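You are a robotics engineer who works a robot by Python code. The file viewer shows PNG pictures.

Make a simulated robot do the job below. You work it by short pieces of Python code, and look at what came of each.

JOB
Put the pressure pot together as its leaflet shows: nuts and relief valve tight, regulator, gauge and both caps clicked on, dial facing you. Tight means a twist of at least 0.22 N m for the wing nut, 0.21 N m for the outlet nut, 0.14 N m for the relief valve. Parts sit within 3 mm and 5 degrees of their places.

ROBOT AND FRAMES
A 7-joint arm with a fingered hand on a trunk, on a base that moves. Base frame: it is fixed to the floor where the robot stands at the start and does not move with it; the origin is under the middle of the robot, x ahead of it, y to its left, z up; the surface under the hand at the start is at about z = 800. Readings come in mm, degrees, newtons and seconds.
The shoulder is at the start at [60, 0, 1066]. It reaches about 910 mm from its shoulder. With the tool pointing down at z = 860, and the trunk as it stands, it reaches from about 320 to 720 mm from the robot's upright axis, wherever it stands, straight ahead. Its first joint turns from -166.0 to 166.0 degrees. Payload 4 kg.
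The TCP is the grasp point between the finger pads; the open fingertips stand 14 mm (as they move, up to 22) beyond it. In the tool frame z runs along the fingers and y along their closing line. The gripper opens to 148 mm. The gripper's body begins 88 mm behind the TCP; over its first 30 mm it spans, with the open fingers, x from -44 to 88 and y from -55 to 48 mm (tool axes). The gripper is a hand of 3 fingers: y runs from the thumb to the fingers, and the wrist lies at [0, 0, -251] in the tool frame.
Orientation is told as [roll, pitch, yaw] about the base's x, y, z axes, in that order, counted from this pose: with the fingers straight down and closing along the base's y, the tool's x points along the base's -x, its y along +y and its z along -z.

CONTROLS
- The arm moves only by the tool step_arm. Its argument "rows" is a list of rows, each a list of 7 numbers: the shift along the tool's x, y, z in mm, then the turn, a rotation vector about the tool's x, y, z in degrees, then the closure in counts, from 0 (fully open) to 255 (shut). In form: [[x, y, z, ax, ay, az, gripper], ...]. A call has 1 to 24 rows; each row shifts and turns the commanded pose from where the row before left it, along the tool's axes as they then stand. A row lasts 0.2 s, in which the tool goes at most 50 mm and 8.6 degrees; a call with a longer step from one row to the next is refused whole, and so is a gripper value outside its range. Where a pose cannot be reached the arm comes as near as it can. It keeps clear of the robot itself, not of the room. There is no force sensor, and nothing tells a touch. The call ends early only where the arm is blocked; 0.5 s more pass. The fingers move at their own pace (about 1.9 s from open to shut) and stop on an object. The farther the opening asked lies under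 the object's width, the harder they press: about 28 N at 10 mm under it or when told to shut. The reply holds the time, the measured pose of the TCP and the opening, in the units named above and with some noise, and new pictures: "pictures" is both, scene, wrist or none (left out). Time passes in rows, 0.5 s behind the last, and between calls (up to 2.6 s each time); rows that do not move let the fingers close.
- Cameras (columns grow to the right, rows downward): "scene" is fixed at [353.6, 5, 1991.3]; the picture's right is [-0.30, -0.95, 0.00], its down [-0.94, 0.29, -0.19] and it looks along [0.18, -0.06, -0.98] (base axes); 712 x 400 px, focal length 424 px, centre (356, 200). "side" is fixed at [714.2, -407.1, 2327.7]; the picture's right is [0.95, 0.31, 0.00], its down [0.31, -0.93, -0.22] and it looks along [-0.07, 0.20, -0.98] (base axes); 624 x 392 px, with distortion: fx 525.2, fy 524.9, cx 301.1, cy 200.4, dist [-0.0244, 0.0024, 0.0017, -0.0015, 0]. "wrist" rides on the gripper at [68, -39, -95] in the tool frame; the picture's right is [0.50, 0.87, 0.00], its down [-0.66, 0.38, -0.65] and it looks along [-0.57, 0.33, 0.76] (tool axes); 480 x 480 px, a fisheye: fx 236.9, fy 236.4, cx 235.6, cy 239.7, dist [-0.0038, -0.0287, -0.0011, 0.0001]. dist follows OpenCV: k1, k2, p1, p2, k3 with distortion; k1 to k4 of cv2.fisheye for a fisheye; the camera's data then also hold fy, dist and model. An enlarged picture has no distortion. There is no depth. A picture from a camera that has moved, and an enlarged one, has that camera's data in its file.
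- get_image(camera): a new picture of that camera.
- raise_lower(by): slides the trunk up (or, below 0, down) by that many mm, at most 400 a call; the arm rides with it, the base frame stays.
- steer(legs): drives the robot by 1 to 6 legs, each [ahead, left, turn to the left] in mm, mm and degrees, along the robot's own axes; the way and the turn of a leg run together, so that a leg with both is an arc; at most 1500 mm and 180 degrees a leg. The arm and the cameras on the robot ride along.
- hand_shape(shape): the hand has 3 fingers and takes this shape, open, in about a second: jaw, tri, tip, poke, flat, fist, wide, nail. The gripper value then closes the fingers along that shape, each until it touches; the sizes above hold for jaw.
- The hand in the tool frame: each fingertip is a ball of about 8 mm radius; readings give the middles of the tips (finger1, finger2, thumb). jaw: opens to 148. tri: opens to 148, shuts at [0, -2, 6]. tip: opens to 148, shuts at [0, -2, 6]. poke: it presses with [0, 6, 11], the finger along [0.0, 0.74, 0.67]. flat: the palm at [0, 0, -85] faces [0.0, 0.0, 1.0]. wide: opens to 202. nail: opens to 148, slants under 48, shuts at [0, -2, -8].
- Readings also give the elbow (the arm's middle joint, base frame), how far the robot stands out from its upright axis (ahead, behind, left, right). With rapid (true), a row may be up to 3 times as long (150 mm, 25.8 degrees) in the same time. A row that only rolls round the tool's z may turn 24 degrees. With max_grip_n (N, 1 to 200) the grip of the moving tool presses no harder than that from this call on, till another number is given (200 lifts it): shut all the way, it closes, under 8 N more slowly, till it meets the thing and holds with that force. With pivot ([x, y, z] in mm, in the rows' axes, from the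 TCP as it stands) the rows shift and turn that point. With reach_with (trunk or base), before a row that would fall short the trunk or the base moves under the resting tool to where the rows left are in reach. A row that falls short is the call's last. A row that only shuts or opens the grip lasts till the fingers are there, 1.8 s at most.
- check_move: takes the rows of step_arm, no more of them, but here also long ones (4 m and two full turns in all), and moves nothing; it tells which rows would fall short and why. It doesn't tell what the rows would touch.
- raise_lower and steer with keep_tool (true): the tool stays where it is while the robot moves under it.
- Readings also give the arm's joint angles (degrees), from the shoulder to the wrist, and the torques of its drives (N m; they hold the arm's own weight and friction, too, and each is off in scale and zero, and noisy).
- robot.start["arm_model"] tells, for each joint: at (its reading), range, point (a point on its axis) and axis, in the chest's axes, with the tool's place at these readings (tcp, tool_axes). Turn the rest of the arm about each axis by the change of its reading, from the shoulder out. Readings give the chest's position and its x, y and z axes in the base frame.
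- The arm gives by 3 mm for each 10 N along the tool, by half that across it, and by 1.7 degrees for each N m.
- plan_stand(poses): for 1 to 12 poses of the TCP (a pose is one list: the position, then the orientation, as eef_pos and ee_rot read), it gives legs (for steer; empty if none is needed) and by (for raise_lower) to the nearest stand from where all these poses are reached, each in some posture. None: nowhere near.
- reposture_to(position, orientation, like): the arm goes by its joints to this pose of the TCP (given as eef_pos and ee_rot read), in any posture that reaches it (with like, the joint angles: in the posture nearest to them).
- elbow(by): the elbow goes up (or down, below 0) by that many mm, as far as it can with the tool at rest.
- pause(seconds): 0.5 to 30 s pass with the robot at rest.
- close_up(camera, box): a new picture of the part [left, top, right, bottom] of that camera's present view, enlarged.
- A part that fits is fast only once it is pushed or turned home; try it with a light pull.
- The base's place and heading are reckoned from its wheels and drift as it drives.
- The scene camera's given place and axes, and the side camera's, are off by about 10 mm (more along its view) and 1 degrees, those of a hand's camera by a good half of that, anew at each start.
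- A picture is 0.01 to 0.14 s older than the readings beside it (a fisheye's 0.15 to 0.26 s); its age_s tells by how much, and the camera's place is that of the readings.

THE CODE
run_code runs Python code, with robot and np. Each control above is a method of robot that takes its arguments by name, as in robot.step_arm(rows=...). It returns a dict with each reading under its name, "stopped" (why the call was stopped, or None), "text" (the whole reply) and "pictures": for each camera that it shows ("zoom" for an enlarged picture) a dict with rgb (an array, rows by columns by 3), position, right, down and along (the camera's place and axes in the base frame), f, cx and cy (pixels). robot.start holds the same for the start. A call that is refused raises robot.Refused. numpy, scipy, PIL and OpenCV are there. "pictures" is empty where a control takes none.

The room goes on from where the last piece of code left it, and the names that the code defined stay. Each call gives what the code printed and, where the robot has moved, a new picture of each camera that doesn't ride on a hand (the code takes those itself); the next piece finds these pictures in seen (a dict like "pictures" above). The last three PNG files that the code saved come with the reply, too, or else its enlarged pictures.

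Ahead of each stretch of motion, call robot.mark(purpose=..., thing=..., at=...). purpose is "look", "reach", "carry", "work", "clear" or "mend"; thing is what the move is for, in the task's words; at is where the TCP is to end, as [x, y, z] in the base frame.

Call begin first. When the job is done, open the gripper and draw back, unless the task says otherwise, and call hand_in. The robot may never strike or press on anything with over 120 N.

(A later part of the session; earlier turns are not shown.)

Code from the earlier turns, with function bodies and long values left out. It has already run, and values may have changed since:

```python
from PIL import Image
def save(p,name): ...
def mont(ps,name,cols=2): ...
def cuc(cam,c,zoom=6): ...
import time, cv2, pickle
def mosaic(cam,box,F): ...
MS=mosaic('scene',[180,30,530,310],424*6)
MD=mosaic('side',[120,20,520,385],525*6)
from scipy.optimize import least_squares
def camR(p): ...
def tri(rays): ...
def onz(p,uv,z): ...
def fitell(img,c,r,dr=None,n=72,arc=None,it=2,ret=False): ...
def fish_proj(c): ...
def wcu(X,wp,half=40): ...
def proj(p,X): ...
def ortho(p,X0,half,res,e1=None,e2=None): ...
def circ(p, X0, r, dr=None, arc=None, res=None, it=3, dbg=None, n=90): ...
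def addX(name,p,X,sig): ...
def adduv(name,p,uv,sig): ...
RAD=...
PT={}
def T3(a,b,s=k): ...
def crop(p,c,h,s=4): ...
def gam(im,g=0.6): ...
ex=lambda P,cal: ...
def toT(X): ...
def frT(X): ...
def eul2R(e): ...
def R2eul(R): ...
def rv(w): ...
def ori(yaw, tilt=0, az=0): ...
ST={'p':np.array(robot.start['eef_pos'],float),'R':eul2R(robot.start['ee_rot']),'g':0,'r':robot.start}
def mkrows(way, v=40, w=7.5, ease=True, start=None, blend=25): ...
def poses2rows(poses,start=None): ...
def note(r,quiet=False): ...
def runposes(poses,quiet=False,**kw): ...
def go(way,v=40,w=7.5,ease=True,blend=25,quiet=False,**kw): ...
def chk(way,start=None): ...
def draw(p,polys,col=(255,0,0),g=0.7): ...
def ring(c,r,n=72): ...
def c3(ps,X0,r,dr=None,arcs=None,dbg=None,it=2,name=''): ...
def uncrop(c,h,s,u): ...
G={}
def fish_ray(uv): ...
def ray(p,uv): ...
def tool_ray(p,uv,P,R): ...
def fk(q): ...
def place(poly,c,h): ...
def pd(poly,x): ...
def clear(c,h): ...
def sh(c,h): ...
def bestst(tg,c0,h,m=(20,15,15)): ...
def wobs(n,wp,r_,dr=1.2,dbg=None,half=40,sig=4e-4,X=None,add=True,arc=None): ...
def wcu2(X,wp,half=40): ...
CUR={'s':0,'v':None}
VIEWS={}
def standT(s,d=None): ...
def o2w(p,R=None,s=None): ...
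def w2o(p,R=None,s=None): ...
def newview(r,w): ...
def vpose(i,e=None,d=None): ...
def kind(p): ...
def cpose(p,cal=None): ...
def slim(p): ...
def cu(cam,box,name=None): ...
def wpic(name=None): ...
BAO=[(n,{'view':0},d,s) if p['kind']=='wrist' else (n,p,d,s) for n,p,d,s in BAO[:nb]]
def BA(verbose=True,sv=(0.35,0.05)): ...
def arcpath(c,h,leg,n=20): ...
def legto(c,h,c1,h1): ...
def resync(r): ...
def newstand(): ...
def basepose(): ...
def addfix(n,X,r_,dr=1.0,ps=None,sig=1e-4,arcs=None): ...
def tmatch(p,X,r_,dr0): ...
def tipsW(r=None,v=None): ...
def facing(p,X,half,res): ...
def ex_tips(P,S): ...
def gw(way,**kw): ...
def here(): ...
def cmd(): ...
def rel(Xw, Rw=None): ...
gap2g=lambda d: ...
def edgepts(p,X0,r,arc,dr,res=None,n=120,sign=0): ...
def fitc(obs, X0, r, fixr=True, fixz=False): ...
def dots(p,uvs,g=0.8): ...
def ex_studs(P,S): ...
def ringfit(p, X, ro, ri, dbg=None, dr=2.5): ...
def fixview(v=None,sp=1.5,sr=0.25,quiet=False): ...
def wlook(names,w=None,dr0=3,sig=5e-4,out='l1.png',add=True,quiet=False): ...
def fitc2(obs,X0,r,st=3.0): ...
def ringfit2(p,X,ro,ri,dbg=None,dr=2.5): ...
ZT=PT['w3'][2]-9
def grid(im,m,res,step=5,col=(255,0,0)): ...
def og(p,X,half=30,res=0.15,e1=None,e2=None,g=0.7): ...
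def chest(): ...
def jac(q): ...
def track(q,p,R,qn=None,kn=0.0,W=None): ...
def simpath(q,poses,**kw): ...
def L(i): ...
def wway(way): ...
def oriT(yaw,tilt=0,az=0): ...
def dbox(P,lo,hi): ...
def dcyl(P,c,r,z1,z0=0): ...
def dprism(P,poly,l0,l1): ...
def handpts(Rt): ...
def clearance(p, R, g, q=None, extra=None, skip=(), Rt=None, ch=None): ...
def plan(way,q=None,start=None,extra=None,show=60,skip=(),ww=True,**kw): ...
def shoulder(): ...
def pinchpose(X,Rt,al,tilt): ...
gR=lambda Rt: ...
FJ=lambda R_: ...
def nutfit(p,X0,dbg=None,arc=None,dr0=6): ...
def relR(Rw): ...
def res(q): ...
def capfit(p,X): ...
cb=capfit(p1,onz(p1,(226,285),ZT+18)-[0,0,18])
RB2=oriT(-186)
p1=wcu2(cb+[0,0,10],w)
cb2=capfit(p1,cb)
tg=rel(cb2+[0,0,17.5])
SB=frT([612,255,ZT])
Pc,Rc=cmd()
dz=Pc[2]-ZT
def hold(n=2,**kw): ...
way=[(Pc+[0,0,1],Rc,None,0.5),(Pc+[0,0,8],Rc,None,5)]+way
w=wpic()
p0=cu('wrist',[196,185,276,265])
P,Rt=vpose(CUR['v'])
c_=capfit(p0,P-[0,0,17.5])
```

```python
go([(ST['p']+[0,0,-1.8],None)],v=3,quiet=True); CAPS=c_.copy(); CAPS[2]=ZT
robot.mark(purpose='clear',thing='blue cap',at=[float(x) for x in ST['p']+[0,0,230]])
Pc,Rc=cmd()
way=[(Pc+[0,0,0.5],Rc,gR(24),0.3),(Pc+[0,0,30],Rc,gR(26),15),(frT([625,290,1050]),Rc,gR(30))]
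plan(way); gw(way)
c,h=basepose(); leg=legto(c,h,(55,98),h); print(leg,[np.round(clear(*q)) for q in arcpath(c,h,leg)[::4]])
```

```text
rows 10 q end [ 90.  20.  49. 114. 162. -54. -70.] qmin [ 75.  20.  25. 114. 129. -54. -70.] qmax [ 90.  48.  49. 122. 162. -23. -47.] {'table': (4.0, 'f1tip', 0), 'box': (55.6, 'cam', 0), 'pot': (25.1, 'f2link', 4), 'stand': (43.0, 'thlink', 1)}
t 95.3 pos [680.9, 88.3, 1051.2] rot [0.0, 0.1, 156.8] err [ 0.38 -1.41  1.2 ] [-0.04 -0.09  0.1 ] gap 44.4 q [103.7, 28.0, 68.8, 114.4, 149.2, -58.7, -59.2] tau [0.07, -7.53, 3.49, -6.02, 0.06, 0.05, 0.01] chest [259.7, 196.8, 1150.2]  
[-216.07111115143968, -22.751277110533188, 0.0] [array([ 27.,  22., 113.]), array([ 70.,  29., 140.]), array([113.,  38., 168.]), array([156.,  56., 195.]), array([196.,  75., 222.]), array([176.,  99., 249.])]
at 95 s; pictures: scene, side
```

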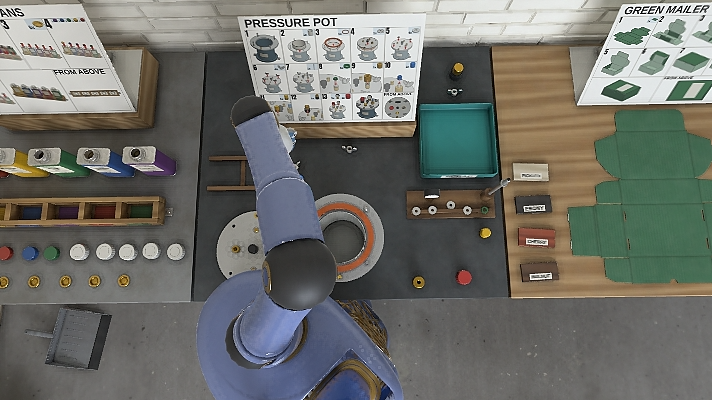

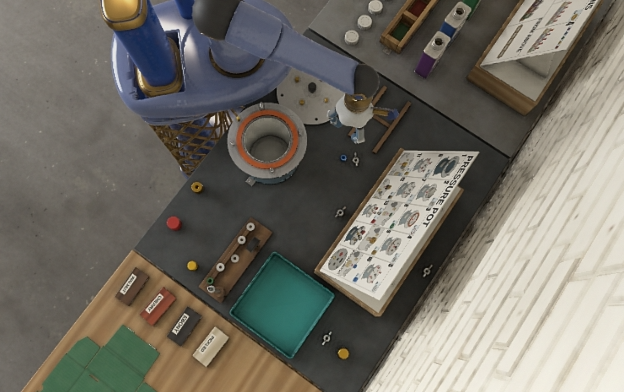

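```python
robot.mark(purpose='reach',thing='lid',at=[float(x) for x in w2o(PT['knob'])])
r=robot.steer(legs=[leg]); resync(r); print(r['stands out'])
newstand(); w=wpic('w.png'); print(basepose())
print({n:proj(w,PT[n])[0].round() for n in ['sBL','sBR','sFL','sFR','key','bore','h1','h2','h3','h4','hk','port','on','n1','w1','w2']})
```

```text
t 97.4 pos [499.9, -32.9, 1050.1] rot [0.0, 0.0, 156.9] err [0. 0. 0.] [0. 0. 0.] gap 44.4 q [103.6, 28.1, 68.7, 114.2, 149.2, -58.8, -59.3] tau [0.15, -7.77, 3.62, -6.2, -0.01, -0.03, 0.0] chest [79.3, 75.5, 1150.4]  
[425.0, 330.0, 324.0, 362.0]
(array([55.19, 97.69]), np.float64(45.21839282885799))
{'sBL': array([120., 101.]), 'sBR': array([287., 162.]), 'sFL': array([101., 232.]), 'sFR': array([221., 271.]), 'key': array([158., 259.]), 'bore': array([184., 181.]), 'h1': array([51., 74.]), 'h2': array([107.,  80.]), 'h3': array([ 40., 139.]), 'h4': array([ 90., 154.]), 'hk': array([82., 58.]), 'port': array([ 42., 110.]), 'on': array([286., 242.]), 'n1': array([297.,  -3.]), 'w1': array([348., 152.]), 'w2': array([367., 164.])}
at 97 s; pictures: scene, side, w.png
```

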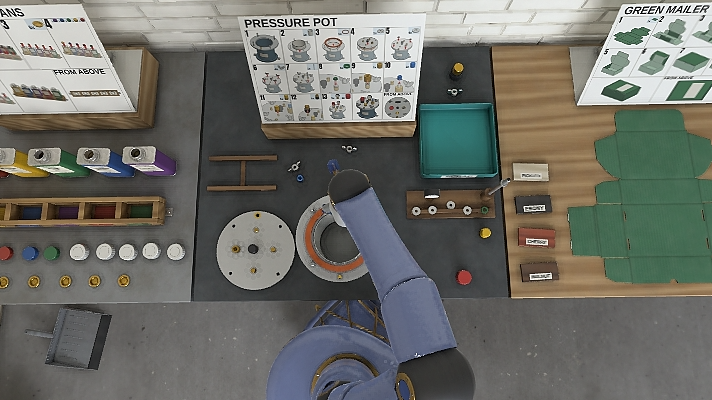

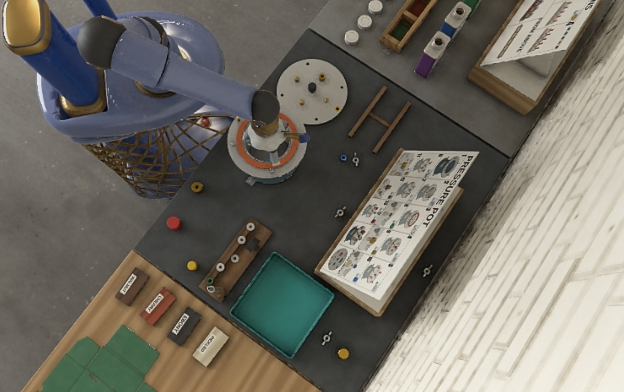

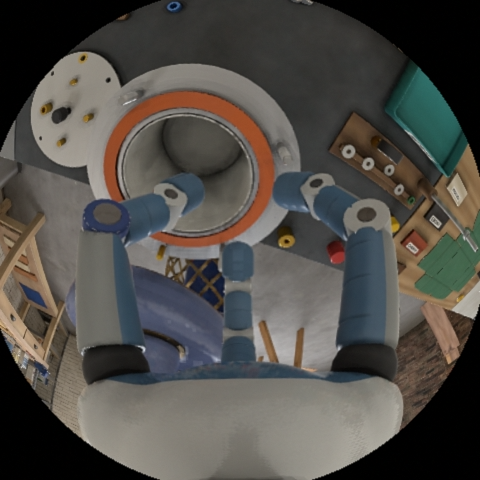

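```python
a=cuc('scene',(298,172)); b=cuc('side',(350,160)); mont([a,b],'l0.png',2)
_=wlook(['sBL','sBR','h1','h2','hk','port','on','w1','w2','w3'],dr0=6); BA(False,sv=(1.0,0.2)); print(VIEWS[CUR['v']]['e'])
```

```text
sBL d [-3.86 -5.46  0.  ] r 2.79 e 0.21 NOT USED
sBR d [ 0.76 -0.99  0.  ] r 2.97 e 0.03 
h1 d [ 0.58 -1.95  0.  ] r 4.63 e 0.02 
h2 d [ 0.98 -1.34  0.  ] r 4.52 e 0.0 
hk d [ 0.83 -1.34  0.  ] r 5.28 e 0.02 
port d [ 0.83 -1.96  0.  ] r 5.24 e 0.01 NOT USED
on d [ 0.74 -1.64  0.  ] r 5.51 e 0.01 
w1 d [ 0.94 -1.98  0.  ] r 4.28 e 0.0 
w2 d [ 0.87 -2.15  0.  ] r 4.27 e 0.0 
w3 d [ 0.96 -2.47  0.  ] r 4.23 e 0.0 
cost 29.4 n 136 wrist [-2.    5.31 -3.51 -0.34 -0.06  0.05] sd [0.58 0.72 0.91 0.08 0.1  0.1 ] stands {1: array([-0.99,  0.23,  0.38]), 2: array([1.  , 3.09, 0.33]), 3: array([2.28, 2.67, 0.26])} [1.23 1.46 0.22 1.14 1.18 0.14 1.49 2.04 0.24]
[ 0.    0.   -0.4   0.11  0.01  0.  ]
at 97 s; pictures: l0.png, l1.png
```

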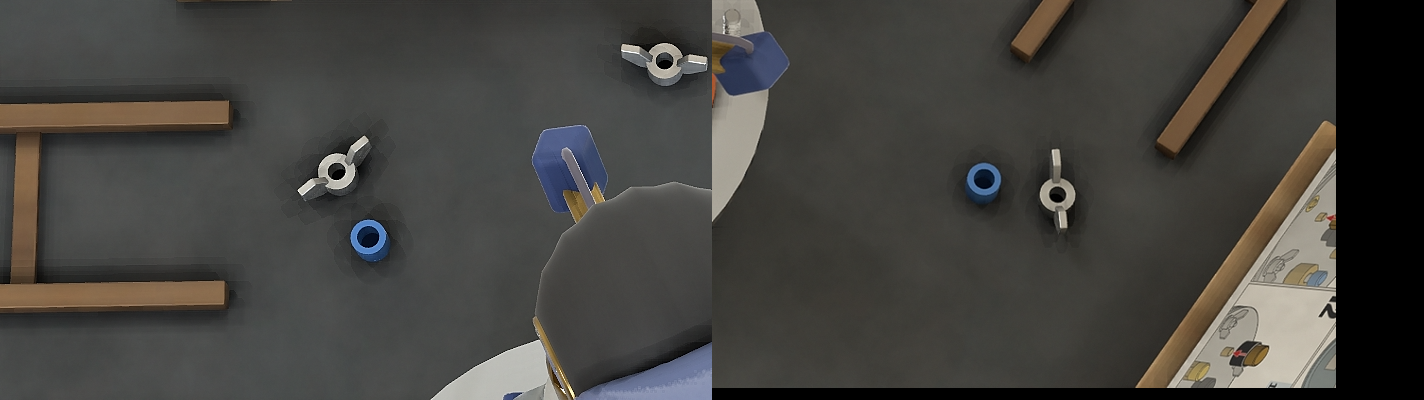

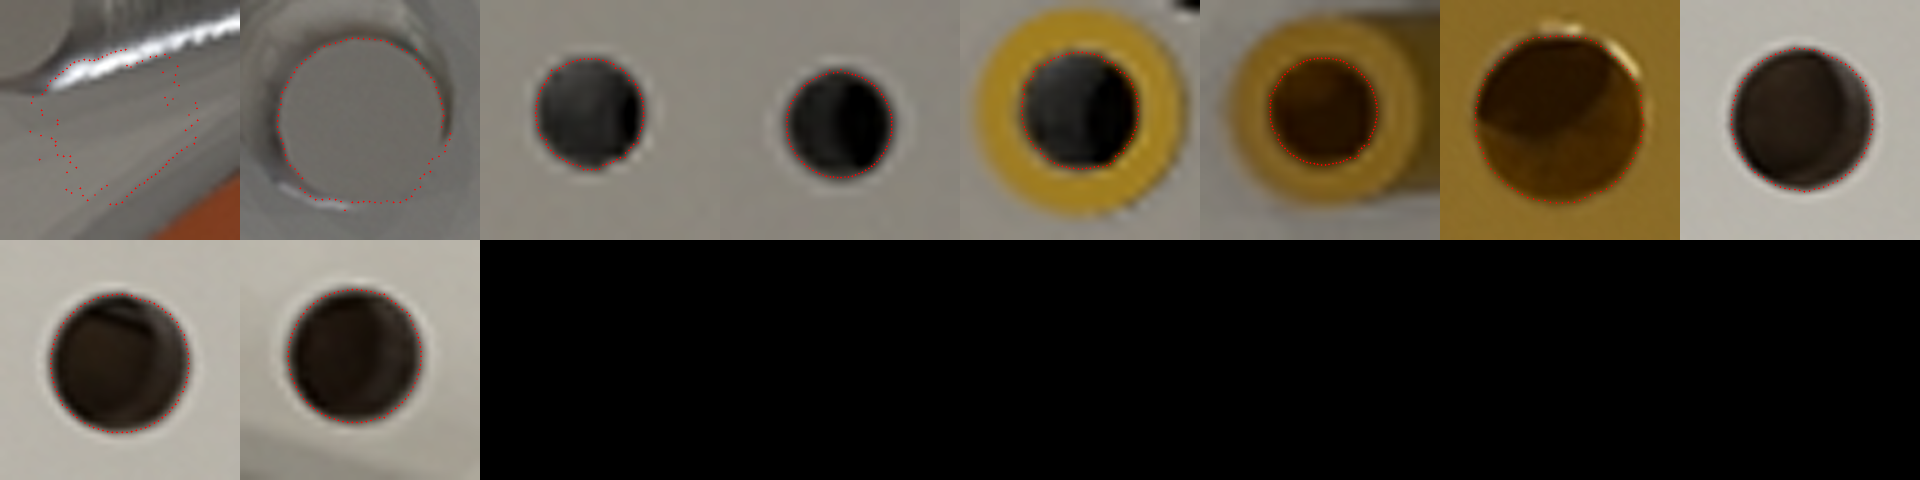

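```python
LIDC=np.mean([PT[n] for n in ['h1','h2','h3','h4']],0); d1=PT['h1']-PT['h3']+PT['h2']-PT['h4']; LIDA=np.degrees(np.arctan2(d1[1],d1[0]))
d2=PT['sBL']-PT['sFL']+PT['sBR']-PT['sFR']; POTA=np.degrees(np.arctan2(d2[1],d2[0])); print(LIDC,PT['knob']-LIDC,LIDA,POTA); B0=PT['bore']; ZT=PT['w3'][2]-9
def ik(pw,Rw,q0,n=60):
    cp,cR=chest(); p,R=w2o(pw,Rw); q=np.array(q0,float)
    for i in range(n): q,e=track(q,cR.T@(p-cp),cR.T@R,qn=np.array(q0,float),kn=0.2)
    return q,e
def jplan(q1,q0=None,g=None,n=12,show=60,extra=None):
    q0=np.array(ST['r']['joint angles'] if q0 is None else q0,float); cp,cR=o2w(*chest()); best={}; tr=[]
    for t in np.linspace(0,1,n+1):
        q=q0+(q1-q0)*t; p,R,_,_=fk(q); p=cR@p+cp; R=cR@R; tr.append(toT(p).round())
        for nm,v in clearance(p,R,ST['g'] if g is None else g,q,extra).items():
            if nm not in best or v[0]<best[nm][0]: best[nm]=v+(round(t,2),)
    print(np.array(tr[::2]).tolist(),{n:v for n,v in best.items() if v[0]<show})
for yaw,q7 in ((6,-75),(-175,105)):
    q1,e=ik(LIDC+[0,0,160],ori(yaw),[7,20,0,120,0,40,q7]); print(q1,e); jplan(q1)
```

```text
[527.93 257.96 806.35] [-0.33 -0.27 39.  ] -18.593643458118883 -17.061053906836577
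[  7.1   26.16  -0.05 112.67   0.04  41.16 -75.  ] 0.0015477595611146939
[[489.0, 121.0, 1050.0], [590.0, 135.0, 1043.0], [658.0, 220.0, 1057.0], [655.0, 342.0, 1058.0], [584.0, 438.0, 1031.0], [488.0, 457.0, 988.0], [429.0, 401.0, 966.0]] {'pot': (38.3, 'thtip', np.float64(0.08))}
[  6.89  26.17  -0.28 112.66   0.19  41.16 105.9 ] 0.0015519507584314072
[[489.0, 121.0, 1050.0], [590.0, 135.0, 1043.0], [658.0, 220.0, 1057.0], [655.0, 342.0, 1058.0], [584.0, 438.0, 1030.0], [488.0, 457.0, 987.0], [429.0, 401.0, 966.0]] {'pot': (37.9, 'f2tip', np.float64(0.08))}
at 97 s; pictures: none, as the robot has not moved
```

```python
def repo(pw,Rw,like):
    p,R=w2o(pw,Rw); r=robot.reposture_to(position=[float(x) for x in p],orientation=[float(x) for x in R2eul(R)],like=[float(x) for x in like]); ST['p']=p;ST['R']=R; note(r); return r
RLD=ori(6); X=LIDC+[0,0,105]; q1,e=ik(X,RLD,[7,30,0,120,0,35,-75]); jplan(q1)
repo(X,RLD,q1); w=wpic('w.png'); print(ST['r']['fingertips'])
_=wlook(['h1','h2','h3','h4','hk','port'],dr0=4); fixview()
p1=wcu2(LIDC+[0,0,25],w); save(p1,'l0.png')
```

```text
[[489.0, 121.0, 1050.0], [583.0, 133.0, 1034.0], [649.0, 210.0, 1035.0], [652.0, 327.0, 1025.0], [587.0, 424.0, 989.0], [493.0, 450.0, 940.0], [429.0, 401.0, 911.0]] {'pot': (34.7, 'thtip', np.float64(0.08)), 'lid': (53.5, 'thtip', np.float64(1.0))}
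t 101.2 pos [526.2, 254.0, 909.5] rot [-0.1, 0.0, 5.7] err [-0.28  0.77 -1.85] [-0.1  -0.01 -0.04] gap 44.7 q [8.0, 33.2, 1.2, 113.5, -1.4, 33.3, -73.7] tau [0.26, -12.43, -0.18, -4.64, 0.05, -0.06, 0.01] chest [79.4, 75.6, 1150.2]  
[[25.4, 15.5, 6.4], [-24.8, 14.9, 5.2], [-0.4, -31.4, 6.3]]
h1 d [-0.92 -0.85  0.  ] r 4.79 e 0.0 
h2 d [-0.69 -0.25  0.  ] r 4.78 e 0.0 
h3 d [-0.31 -1.35  0.  ] r 4.76 e 0.01 
h4 d [ 0.   -0.55  0.  ] r 4.75 e 0.0 
hk d [-1.86  2.96  0.  ] r 5.29 e 0.21 NOT USED
port d [-0.63 -1.11  0.  ] r 5.52 e 0.0 
view err [ 0.28  0.5   1.19 -0.    0.07 -0.03] resid [0.5 0.2 0.4 0.2 0.5]
at 101 s; pictures: scene, side, w.png, l1.png, l0.png
```

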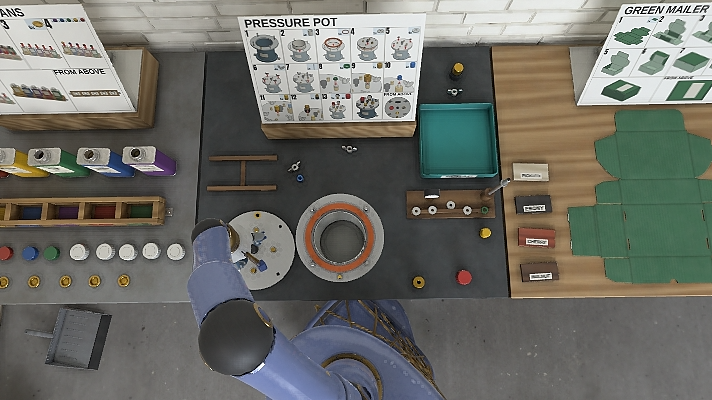

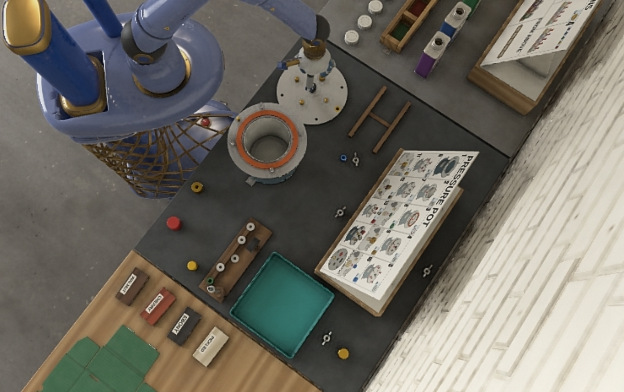

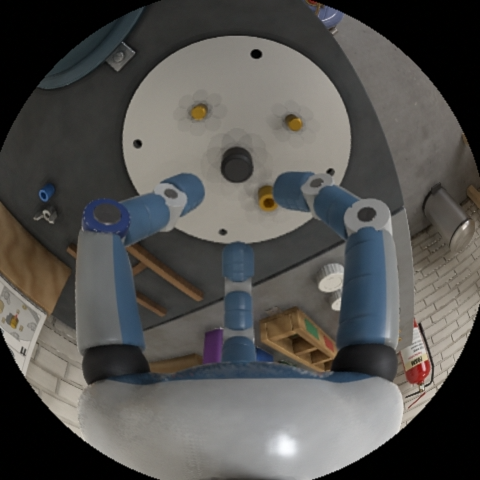

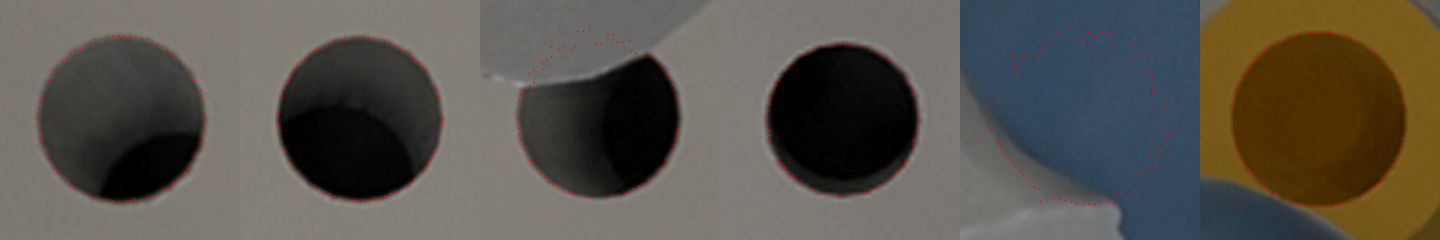

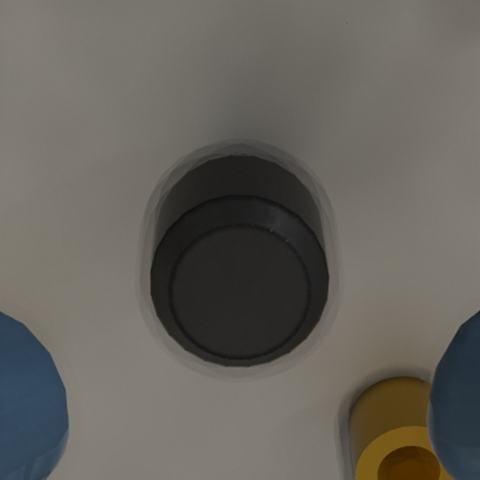

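```python
def oncyl(p,uv,c,r,far=False):
    o,d=ray(p,uv); a=d[:2]@d[:2]; b=2*d[:2]@(o[:2]-c[:2]); cc=(o[:2]-c[:2])@(o[:2]-c[:2])-r*r; D=max(b*b-4*a*cc,0); return o+d*(-b+(1 if far else -1)*np.sqrt(D))/(2*a)
print([oncyl(p1,uv,LIDC,12)[2]-LIDC[2] for uv in [(239,155),(239,197)]],oncyl(p1,(239,225),LIDC,9.3)[2]-LIDC[2])
RLID=rv([0,0,LIDA]); ims=[]
for n in ['nipR','nipG','nipV','port']:
    X=G[n]+(LIDC-np.array([524.9,257.5,808.3])); p=wcu2(X,w); ims.append(gam(p['rgb'],.7)); G[n+'_p']=p; print(n,RLID.T@(X-LIDC))
mont(ims,'l0.png',4)
```

```text
[np.float64(16.004063737922706), np.float64(32.951542254567244)] 36.1185312171275
nipR [  0.39 -51.27  16.07]
nipG [-57.6   -0.04  16.87]
nipV [54.78  0.14 10.21]
port [-0.08 51.68 18.06]
at 101 s; pictures: l0.png
```

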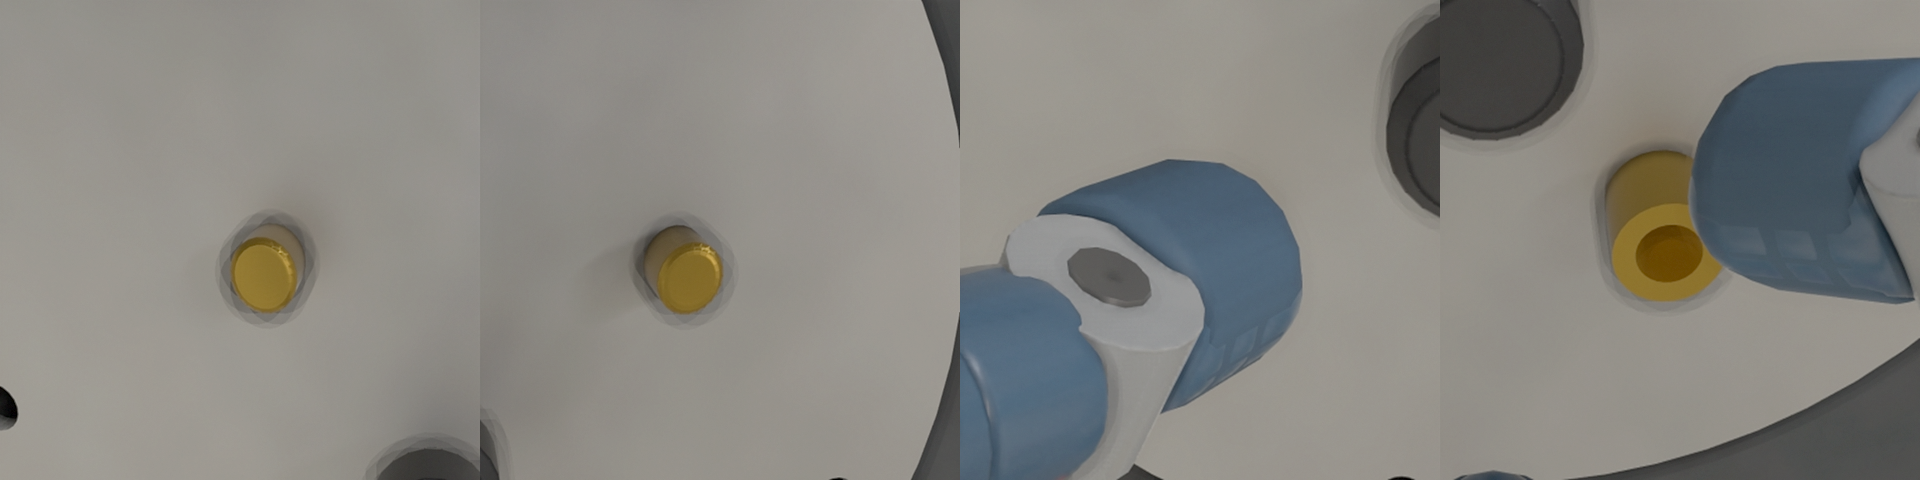

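```python
tg=rel(LIDC+[0,0,30]); go([(tg+[0,0,25],None,gR(27)),(tg,None,gR(27),10)],v=25)
go([(None,None,255)],ease=False,max_grip_n=200); hold(4); print(ST['r']['fingertips'])
robot.mark(purpose='carry',thing='lid',at=[float(x) for x in w2o(B0+[0,0,40])])
go([(ST['p']+[0,0,6],None,None,3),(ST['p']+[0,0,25],None,None,10)],v=8); print(ST['r']['fingertips'])
w=wpic('w.png'); P,Rt=vpose(CUR['v']); print(P-LIDC)
```

```text
t 103.5 pos [527.0, 252.7, 836.2] rot [-0.2, 0.0, 5.6] err [ 0.51  0.74 -0.8 ] [-0.2  -0.02 -0.14] gap 37.7 q [8.2, 43.7, 1.1, 112.7, -2.1, 23.7, -73.2] tau [-0.39, -13.35, -0.01, -3.78, 0.06, 0.0, 0.0] chest [79.5, 75.7, 1150.2]  
t 105.0 pos [526.7, 252.7, 836.2] rot [-0.1, 0.0, 5.6] err [ 0.21  0.74 -0.8 ] [-0.1  -0.01 -0.14] gap 19.4 q [8.2, 43.6, 1.1, 112.8, -2.1, 23.7, -73.2] tau [-0.24, -13.6, 0.44, -3.73, 0.14, 0.15, 0.01] chest [79.6, 75.6, 1150.2]  
t 105.9 pos [526.8, 252.7, 836.1] rot [-0.1, 0.0, 5.6] err [ 0.31  0.74 -0.9 ] [-0.1  -0.01 -0.14] gap 19.9 q [8.2, 43.6, 1.1, 112.7, -2.1, 23.7, -73.2] tau [-0.25, -13.47, 0.71, -3.92, 0.18, 0.23, -0.01] chest [79.7, 75.6, 1150.2]  
[[15.5, 8.8, 5.9], [-14.7, 9.1, 6.1], [0.4, -16.3, 5.5]]
t 107.3 pos [528.4, 251.0, 862.2] rot [-0.2, -0.1, 5.7] err [ 1.91 -0.96  0.2 ] [-0.19 -0.12 -0.04] gap 19.4 q [8.4, 39.8, 1.4, 113.5, -2.2, 26.7, -73.1] tau [0.45, -15.59, 0.16, -6.12, 0.03, 0.09, -0.03] chest [79.8, 75.8, 1150.1]  
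[[15.5, 9.1, 4.6], [-14.7, 9.1, 6.1], [0.4, -16.3, 5.5]]
[ 1.93 -2.22 55.85]
at 107 s; pictures: scene, side, w.png
```

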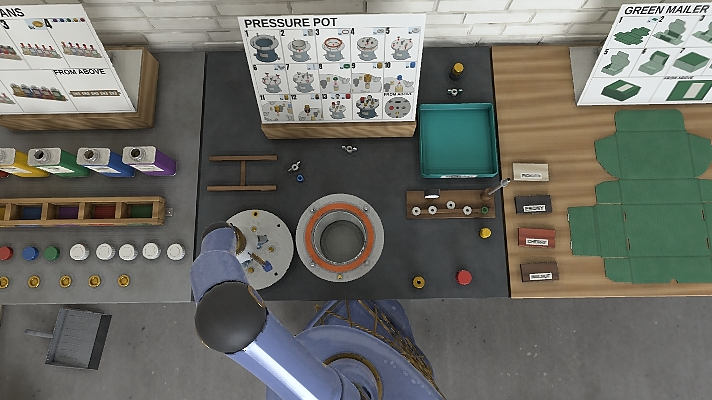

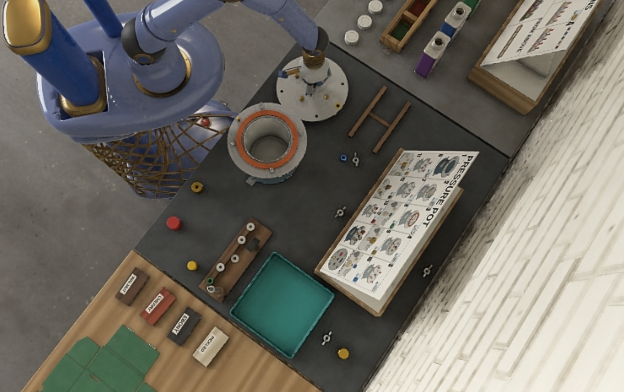

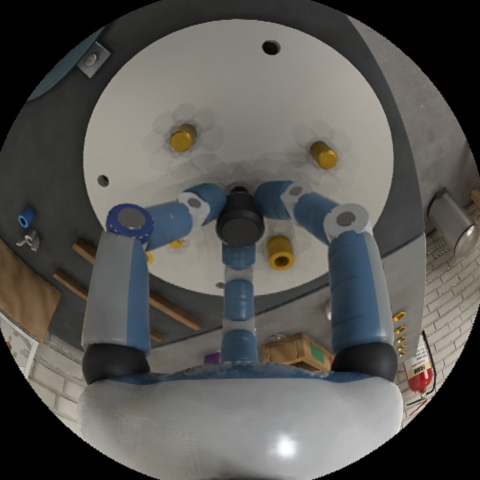

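```python
LM={n:RLID.T@(PT[n]-LIDC) for n in ['h1','h2','h3','h4','hk','port']}; print(LM)
Pc,Rc=cmd(); dY=POTA+180-LIDA-360; rz=lambda a:rv([0,0,a])@Rc
way=[(Pc+[0,0,90],rz(-40)),(Pc+[0,0,178],rz(-85)),((Pc+B0)*[.5,.5,0]+[0,0,1045],rz(-135)),(np.append(B0[:2],1040),rz(dY))]
ex=np.array([[110*np.cos(a),110*np.sin(a),34,4] for a in np.linspace(0,6.28,24)])
plan(way,extra=ex,skip=('lid',),v=30,w=7); print(gw(way,check=True))
gw(way,v=30,w=7); w=wpic('w.png'); print(ST['r']['fingertips'])
sd=cuc('side',(262,130),4); sc=cuc('scene',(340,232),3.5); mont([sd,sc],'l0.png',2)
```

```text
{'h1': array([66.47, 66.45, -0.  ]), 'h2': array([ 66.51, -66.45,   0.01]), 'h3': array([-66.5 ,  66.48,   0.  ]), 'h4': array([-66.47, -66.48,  -0.01]), 'hk': array([97.98,  0.05,  0.  ]), 'port': array([-0.03, 52.03, 17.86])}
rows 27 q end [-10.  14. -58. 124.  16.  50.  53.] qmin [-16.  13. -58. 110.  -1.  28. -71.] qmax [  8.  39.   0. 124.  16.  53.  53.] {'table': (33.3, 'held', 0), 'pot': (16.4, 'held', 25)}
every row is in reach
fingertips at the last pose, as now bent (base frame): [[488.0, 8.0, 1035.0], [457.0, 4.0, 1034.0], [469.0, 31.0, 1034.0]]
t 113.7 pos [470.3, 13.6, 1039.3] rot [0.1, 0.1, -172.9] err [-0.48 -0.8  -0.7 ] [-0.09 -0.11 -0.17] gap 19.4 q [-0.7, 11.5, -47.4, 123.6, 11.2, 48.9, 57.4] tau [0.87, -7.86, -1.59, -9.24, 0.16, -0.01, -0.02] chest [79.5, 75.4, 1150.4]  
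[[15.5, 9.1, 4.6], [-15.0, 9.0, 4.9], [0.4, -16.3, 5.5]]
at 114 s; pictures: scene, side, w.png, l0.png
```

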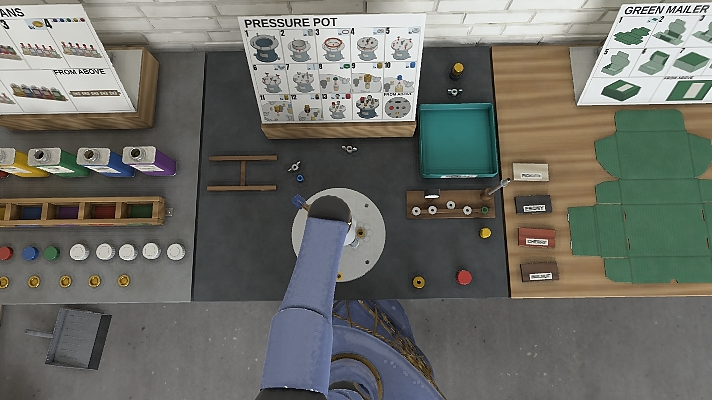

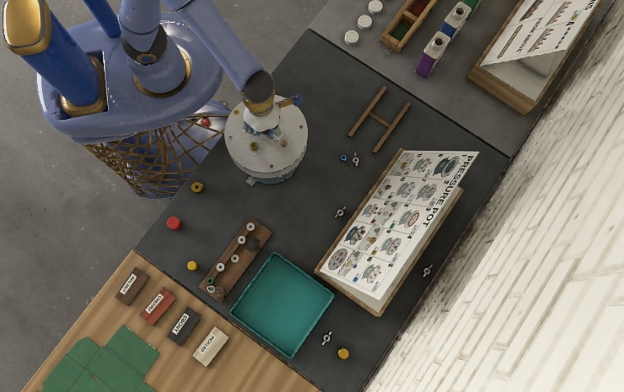

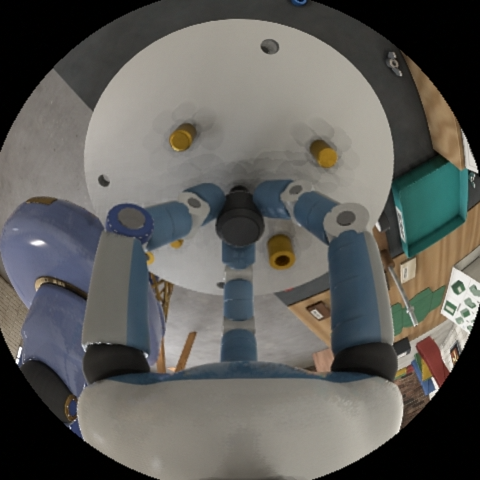

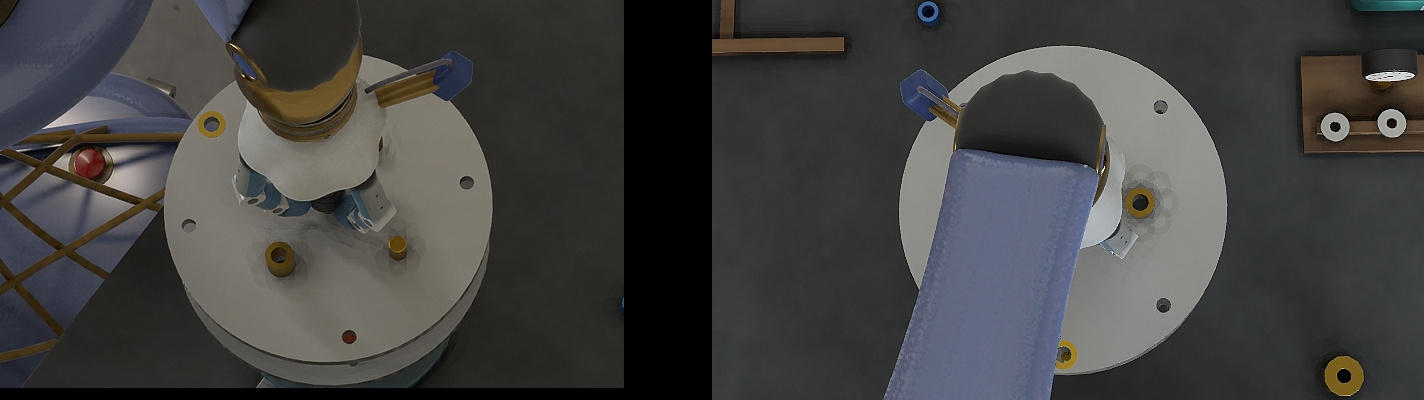

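```python
import types
names=[n for n,v in globals().items() if isinstance(v,types.FunctionType)]
sd=cuc('side',(262,130),4); sc=cuc('scene',(340,232),3.5)
# predicted lid pose
P,Rt=here(); print(P)
def lidR(a,tx=0,ty=0): return rv([tx,ty,0])@rv([0,0,a])
LC=np.array([P[0],P[1],P[2]-30]); LA=POTA+180
def lidpolys(LC,R): 
    return [ring(LC+R@LM[n],4.75 if n!='port' else 5.5) for n in LM]
studs=[ring(PT[n],3) for n in ['sBL','sBR','sFL','sFR']]
i1=draw(sd,lidpolys(LC,lidR(LA))); i2=draw(sc,lidpolys(LC,lidR(LA)))
Image.fromarray(i1).save('a.png'); Image.fromarray(i2).save('b.png'); print(i1.shape,i2.shape)
w=wpic(); Image.fromarray(cv2.resize(draw(w,lidpolys(LC,lidR(LA))),(960,960),interpolation=cv2.INTER_CUBIC)).save('c.png')
```

```text
[ 472.85   18.07 1039.3 ]
(388, 624, 3) (400, 712, 3)
at 114 s; pictures: a.png, b.png, c.png
```

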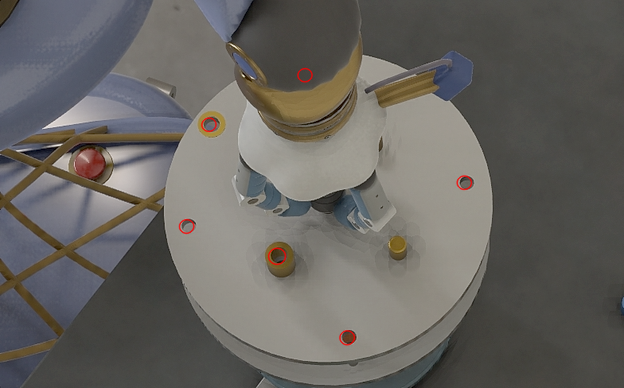

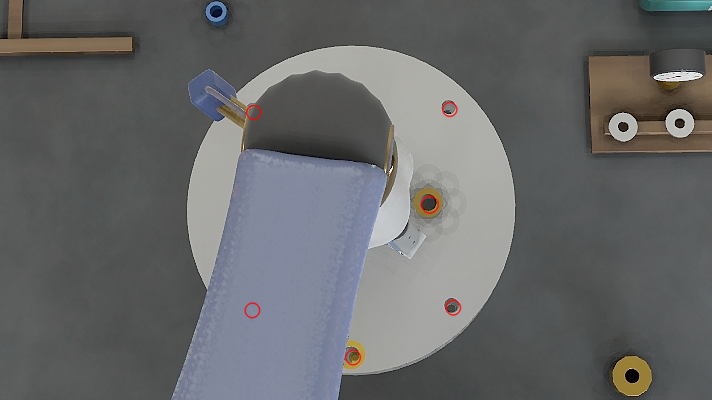

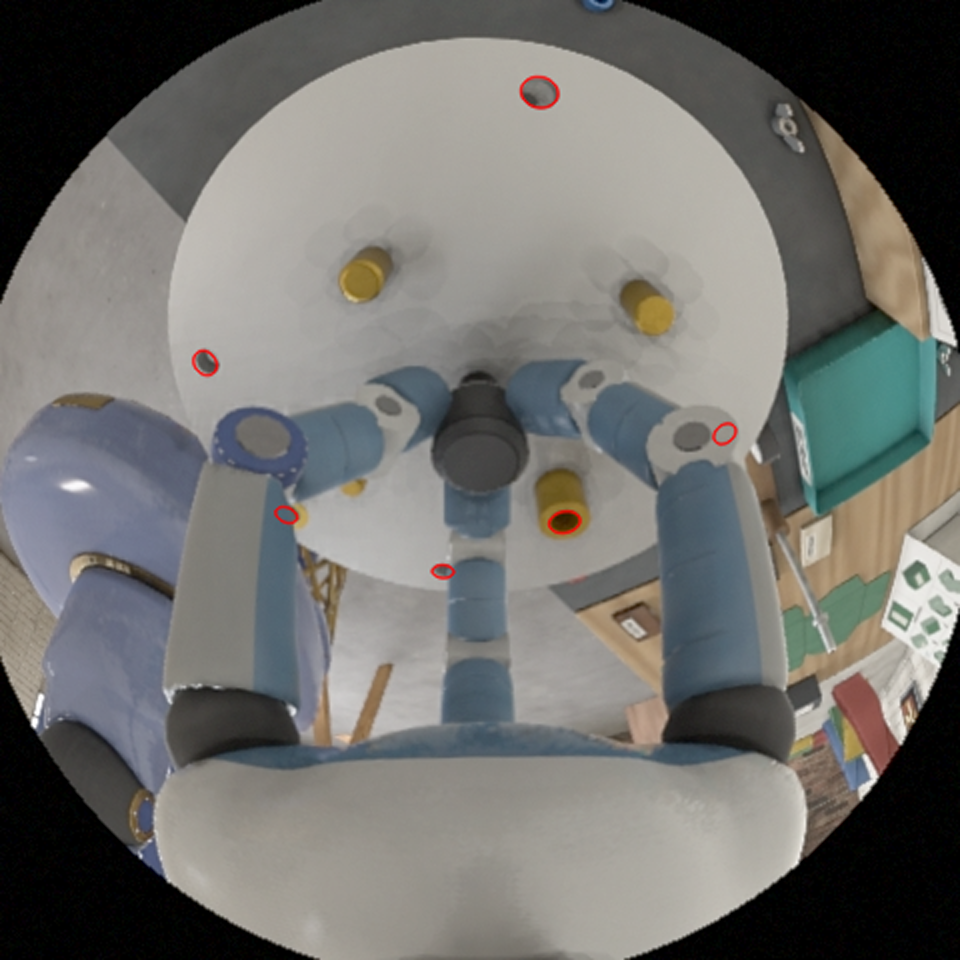

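```python
R_l=lidR(LA); obs=[]; dbg=[]
for cam,hs in (('side',['h1','h3','h4','hk','port']),('scene',['h1','h3','port'])):
    for n in hs:
        X=LC+R_l@LM[n]; p=cuc(cam,proj(MD if cam=='side' else MS,X)[0]*0+proj(dict(seen[cam]),X)[0],6)
        r_=RAD[n]; X1=tmatch(p,X,r_,3); c,rr,e=circ(p,X1,r_,dr=0.8,dbg=dbg); print(cam,n,c-X,round(rr,2),round(e,2)); obs.append((cam,n,p,c,rr,e))
mont(dbg,'a.png',4)
```

```text
side h1 [1.38 0.89 0.  ] 4.8 0.01
side h3 [1.27 0.67 0.  ] 4.79 0.0
side h4 [1.83 0.34 0.  ] 4.79 0.0
side hk [1.86 0.7  0.  ] 5.34 0.01
side port [1.38 0.92 0.  ] 5.57 0.0
scene h1 [1.53 0.5  0.  ] 4.8 0.07
scene h3 [1.6  0.16 0.  ] 4.84 0.0
scene port [1.58 0.51 0.  ] 5.54 0.0
at 114 s; pictures: a.png
```

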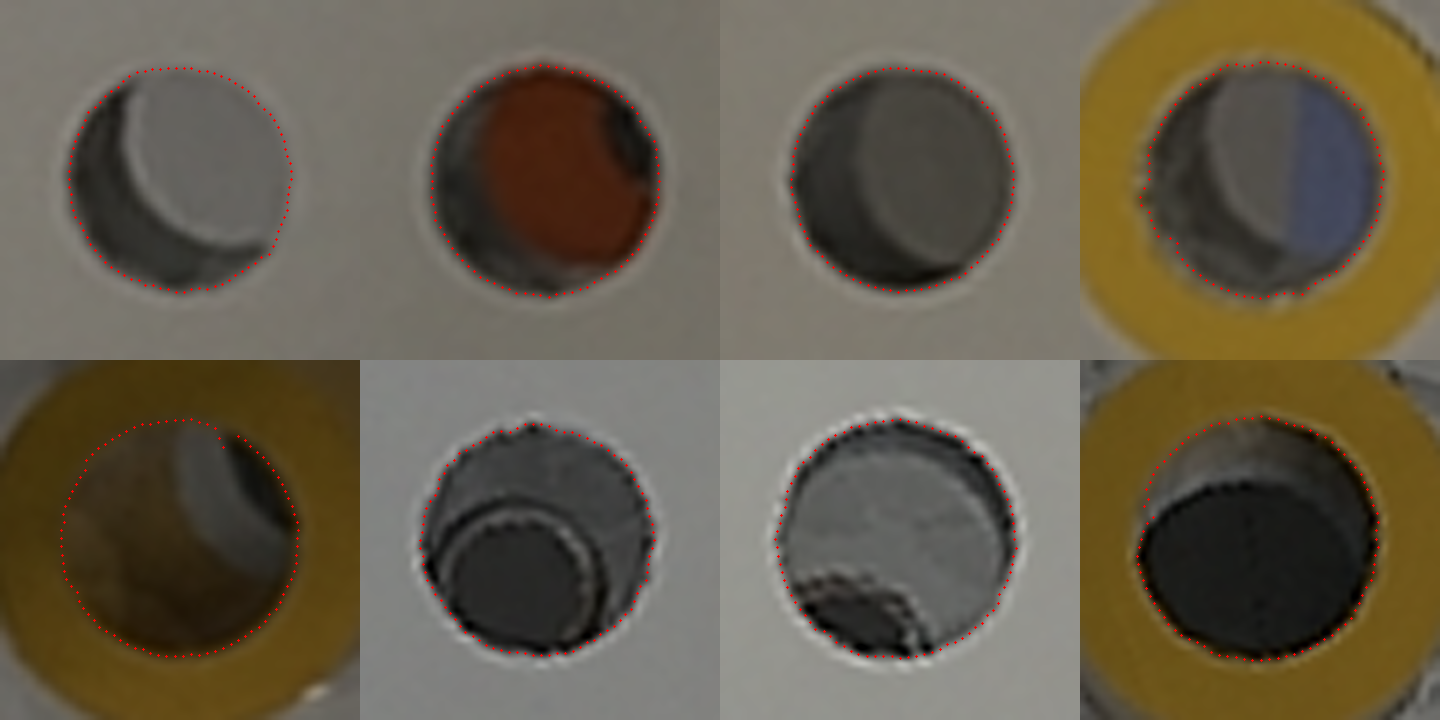

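```python
def lidfit(obs,x0):
    def res(x):
        R=lidR(x[3],x[4],x[5]); out=[]
        for cam,n,p,c,rr,e in obs:
            o,_=cpose(p); d=(c-o)/np.linalg.norm(c-o); X=x[:3]+R@LM[n]; out+=list(np.cross(X-o,d))
        return np.array(out)
    s=least_squares(res,x0,loss='soft_l1',f_scale=0.1); return s.x,np.linalg.norm(s.fun.reshape(-1,3),axis=1)
x,rs=lidfit(obs,list(LC)+[LA,0,0]); print(x,rs)
SC=np.mean([PT[n] for n in ['sBL','sBR','sFL','sFR']],0); dd=PT['sBL']-PT['sFR']; d2=PT['sBR']-PT['sFL']
a_=(np.degrees(np.arctan2(dd[1],dd[0]))-45+np.degrees(np.arctan2(d2[1],d2[0]))+45)/2; print(SC,a_,POTA)
R=lidR(*x[3:])
for n,s in (('h1','sFR'),('h2','sFL'),('h3','sBR'),('h4','sBL'),('hk','key')): print(n,x[:3]+R@LM[n]-PT[s])
print([ (o[0],kind(o[1])) for o in BAO if o[0] in('sBL','sBR','sFL','sFR','key')])
```

```text
[ 474.56   18.46 1009.9   162.76   -0.48   -0.18] [0.04 0.05 0.05 0.06 0.08 0.15 0.09 0.06]
[473.33  18.87 985.53] -17.060280109694673 -17.061053906836577
h1 [ 1.12 -0.11 24.48]
h2 [ 1.47 -0.29 23.55]
h3 [ 0.99 -0.53 25.21]
h4 [ 1.35 -0.67 24.24]
hk [ 1.29 -0.18 40.93]
[('sBL', 'scene'), ('sBL', 'side'), ('sBL', 'wrist'), ('sBR', 'scene'), ('sBR', 'side'), ('sBR', 'wrist'), ('sFL', 'scene'), ('sFL', 'side'), ('sFL', 'wrist'), ('sFR', 'scene'), ('sFR', 'side'), ('sFR', 'wrist'), ('key', 'scene'), ('key', 'side'), ('key', 'wrist'), ('sBL', 'wrist'), ('sBR', 'wrist'), ('sFL', 'wrist'), ('sBR', 'wrist'), ('sBR', 'wrist')]
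at 114 s; pictures: none, as the robot has not moved
```

```python
def lidmove(x,zt):
    # commanded pose that takes the lid from fitted pose x to aligned with top at zt
    Rd=lidR(POTA+180)@lidR(*x[3:]).T; Pc,Rc=cmd(); Pt=np.array([SC[0],SC[1],zt])+Rd@(Pc-x[:3]); return Pt,Rd@Rc
Pt,Rn=lidmove(x,997.0); print(Pt,cmd()[0])
robot.mark(purpose='carry',thing='lid',at=[float(v) for v in Pt-[0,0,36]])
gw([(Pt,Rn,255)],v=10)
def lidobs(LC,R_l,sets=(('side',['h1','h3','h4','hk','port']),('scene',['h1','h3','port']))):
    obs=[];dbg=[]
    for cam,hs in sets:
        for n in hs:
            X=LC+R_l@LM[n]; p=cuc(cam,proj(dict(seen[cam]),X)[0],6)
            r_=RAD[n]; c,rr,e=circ(p,X,r_,dr=0.8,dbg=dbg); print(cam,n,c-X,round(rr,2),round(e,2)); obs.append((cam,n,p,c,rr,e))
    mont(dbg,'a.png',4); return obs
obs=lidobs(np.array([SC[0],SC[1],997]),lidR(POTA+180))
x,rs=lidfit(obs,[SC[0],SC[1],997,LA,0,0]); print(x,rs, x[:2]-SC[:2], x[3]-POTA-180)
```

```text
[ 472.18   19.01 1027.11] [ 473.32   18.87 1040.  ]
t 114.6 pos [470.7, 13.8, 1027.5] rot [-0.4, 0.0, -172.8] err [ 1.06 -0.75  0.39] [-0.09 -0.13 -0.25] gap 19.4 q [-0.8, 13.6, -48.3, 124.5, 14.4, 47.3, 54.1] tau [0.37, -8.98, -2.1, -8.49, 0.07, -0.07, -0.03] chest [79.8, 75.3, 1150.4]  
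side h1 [0.49 0.43 0.  ] 4.8 0.0
side h3 [0.67 0.79 0.  ] 4.79 0.0
side h4 [0.28 0.9  0.  ] 4.79 0.01
side hk [0.38 0.37 0.  ] 5.36 0.08
side port [0.58 0.56 0.  ] 5.54 0.02
scene h1 [0.51 0.27 0.  ] 4.77 0.06
scene h3 [0.57 0.75 0.  ] 4.82 0.0
scene port [0.52 0.53 0.  ] 5.53 0.01
[473.73  19.49 997.04 163.1    0.05   0.01] [0.06 0.06 0.03 0.07 0.03 0.11 0.07 0.04] [0.4  0.62] 0.16528686913216006
at 115 s; pictures: scene, side, a.png
```

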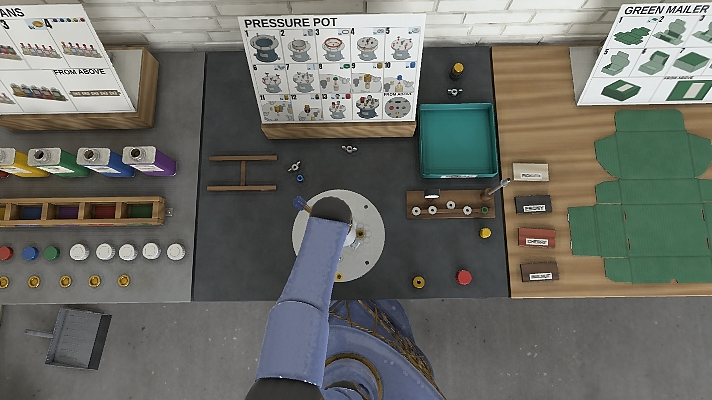

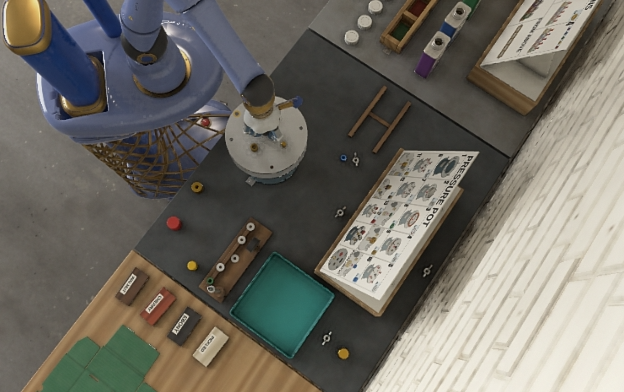

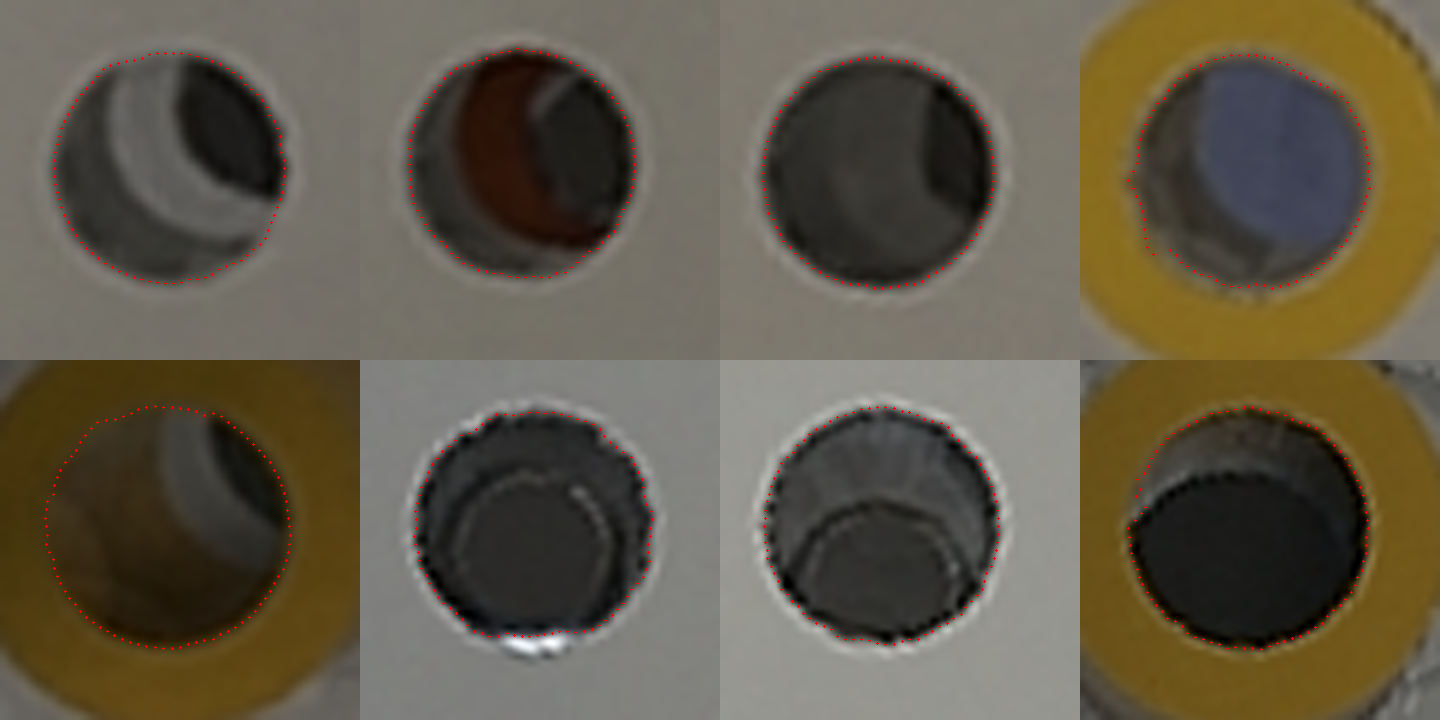

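```python
Pt,Rn=lidmove(x,995.5); Pt2=Pt-[0,0,9]
r=gw([(Pt,Rn,255,1.5),(Pt2,Rn,255,4)],v=4,blend=1)
e=np.array(r['eef_pos'])-ST['p']
if e[2]<1.5:
    r=gw([(Pt-[0,0,35.0],Rn,255)],v=6)
    w=wpic()
    obs=lidobs(np.array([SC[0],SC[1],961.3]),lidR(POTA+180),sets=(('side',['h1','h3','h4','hk','port']),('scene',['h1','h3','port'])))
    x,rs=lidfit(obs,[SC[0],SC[1],961,LA,0,0]); print(x,rs, x[:2]-SC[:2], x[3]-POTA-180)
    save(cuc('side',(265,142),4),'b.png')
```

```text
t 115.9 pos [467.2, 13.6, 1016.1] rot [-0.4, 0.0, -172.8] err [-2.03 -0.36 -0.47] [-0.04 -0.12 -0.08] gap 19.5 q [0.3, 14.9, -47.5, 125.4, 16.0, 45.6, 52.5] tau [-0.18, -9.19, -2.51, -8.19, -0.02, -0.04, 0.01] chest [79.7, 75.4, 1150.4]  
t 117.3 pos [468.8, 14.2, 992.0] rot [-0.5, 0.0, -172.8] err [-0.43  0.24  1.43] [ 0.06 -0.11 -0.08] gap 19.7 q [3.1, 18.5, -45.0, 126.8, 20.4, 41.8, 48.6] tau [0.86, -8.26, -2.28, -6.9, 0.02, -0.25, -0.03] chest [79.6, 75.5, 1150.5]  
side h1 [-0.66  0.53  0.  ] 3.56 0.16
side h3 [-0.52 -0.29  0.  ] 4.38 0.49
side h4 [ 0.03 -0.41  0.  ] 4.74 0.09
side hk [0.05 1.12 0.  ] 5.11 0.12
side port [-0.99  0.66  0.  ] 5.55 0.01
scene h1 [ 0.42 -0.32  0.  ] 4.27 0.16
scene h3 [-1.11 -0.14  0.  ] 4.88 0.11
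scene port [-0.84  0.43  0.  ] 5.53 0.01
[473.02  19.08 961.25 162.47   0.07  -0.1 ] [0.3  0.48 0.01 0.2  0.44 1.65 0.1  0.13] [-0.31  0.21] -0.4736035721059011
at 117 s; pictures: scene, side, a.png, b.png
```

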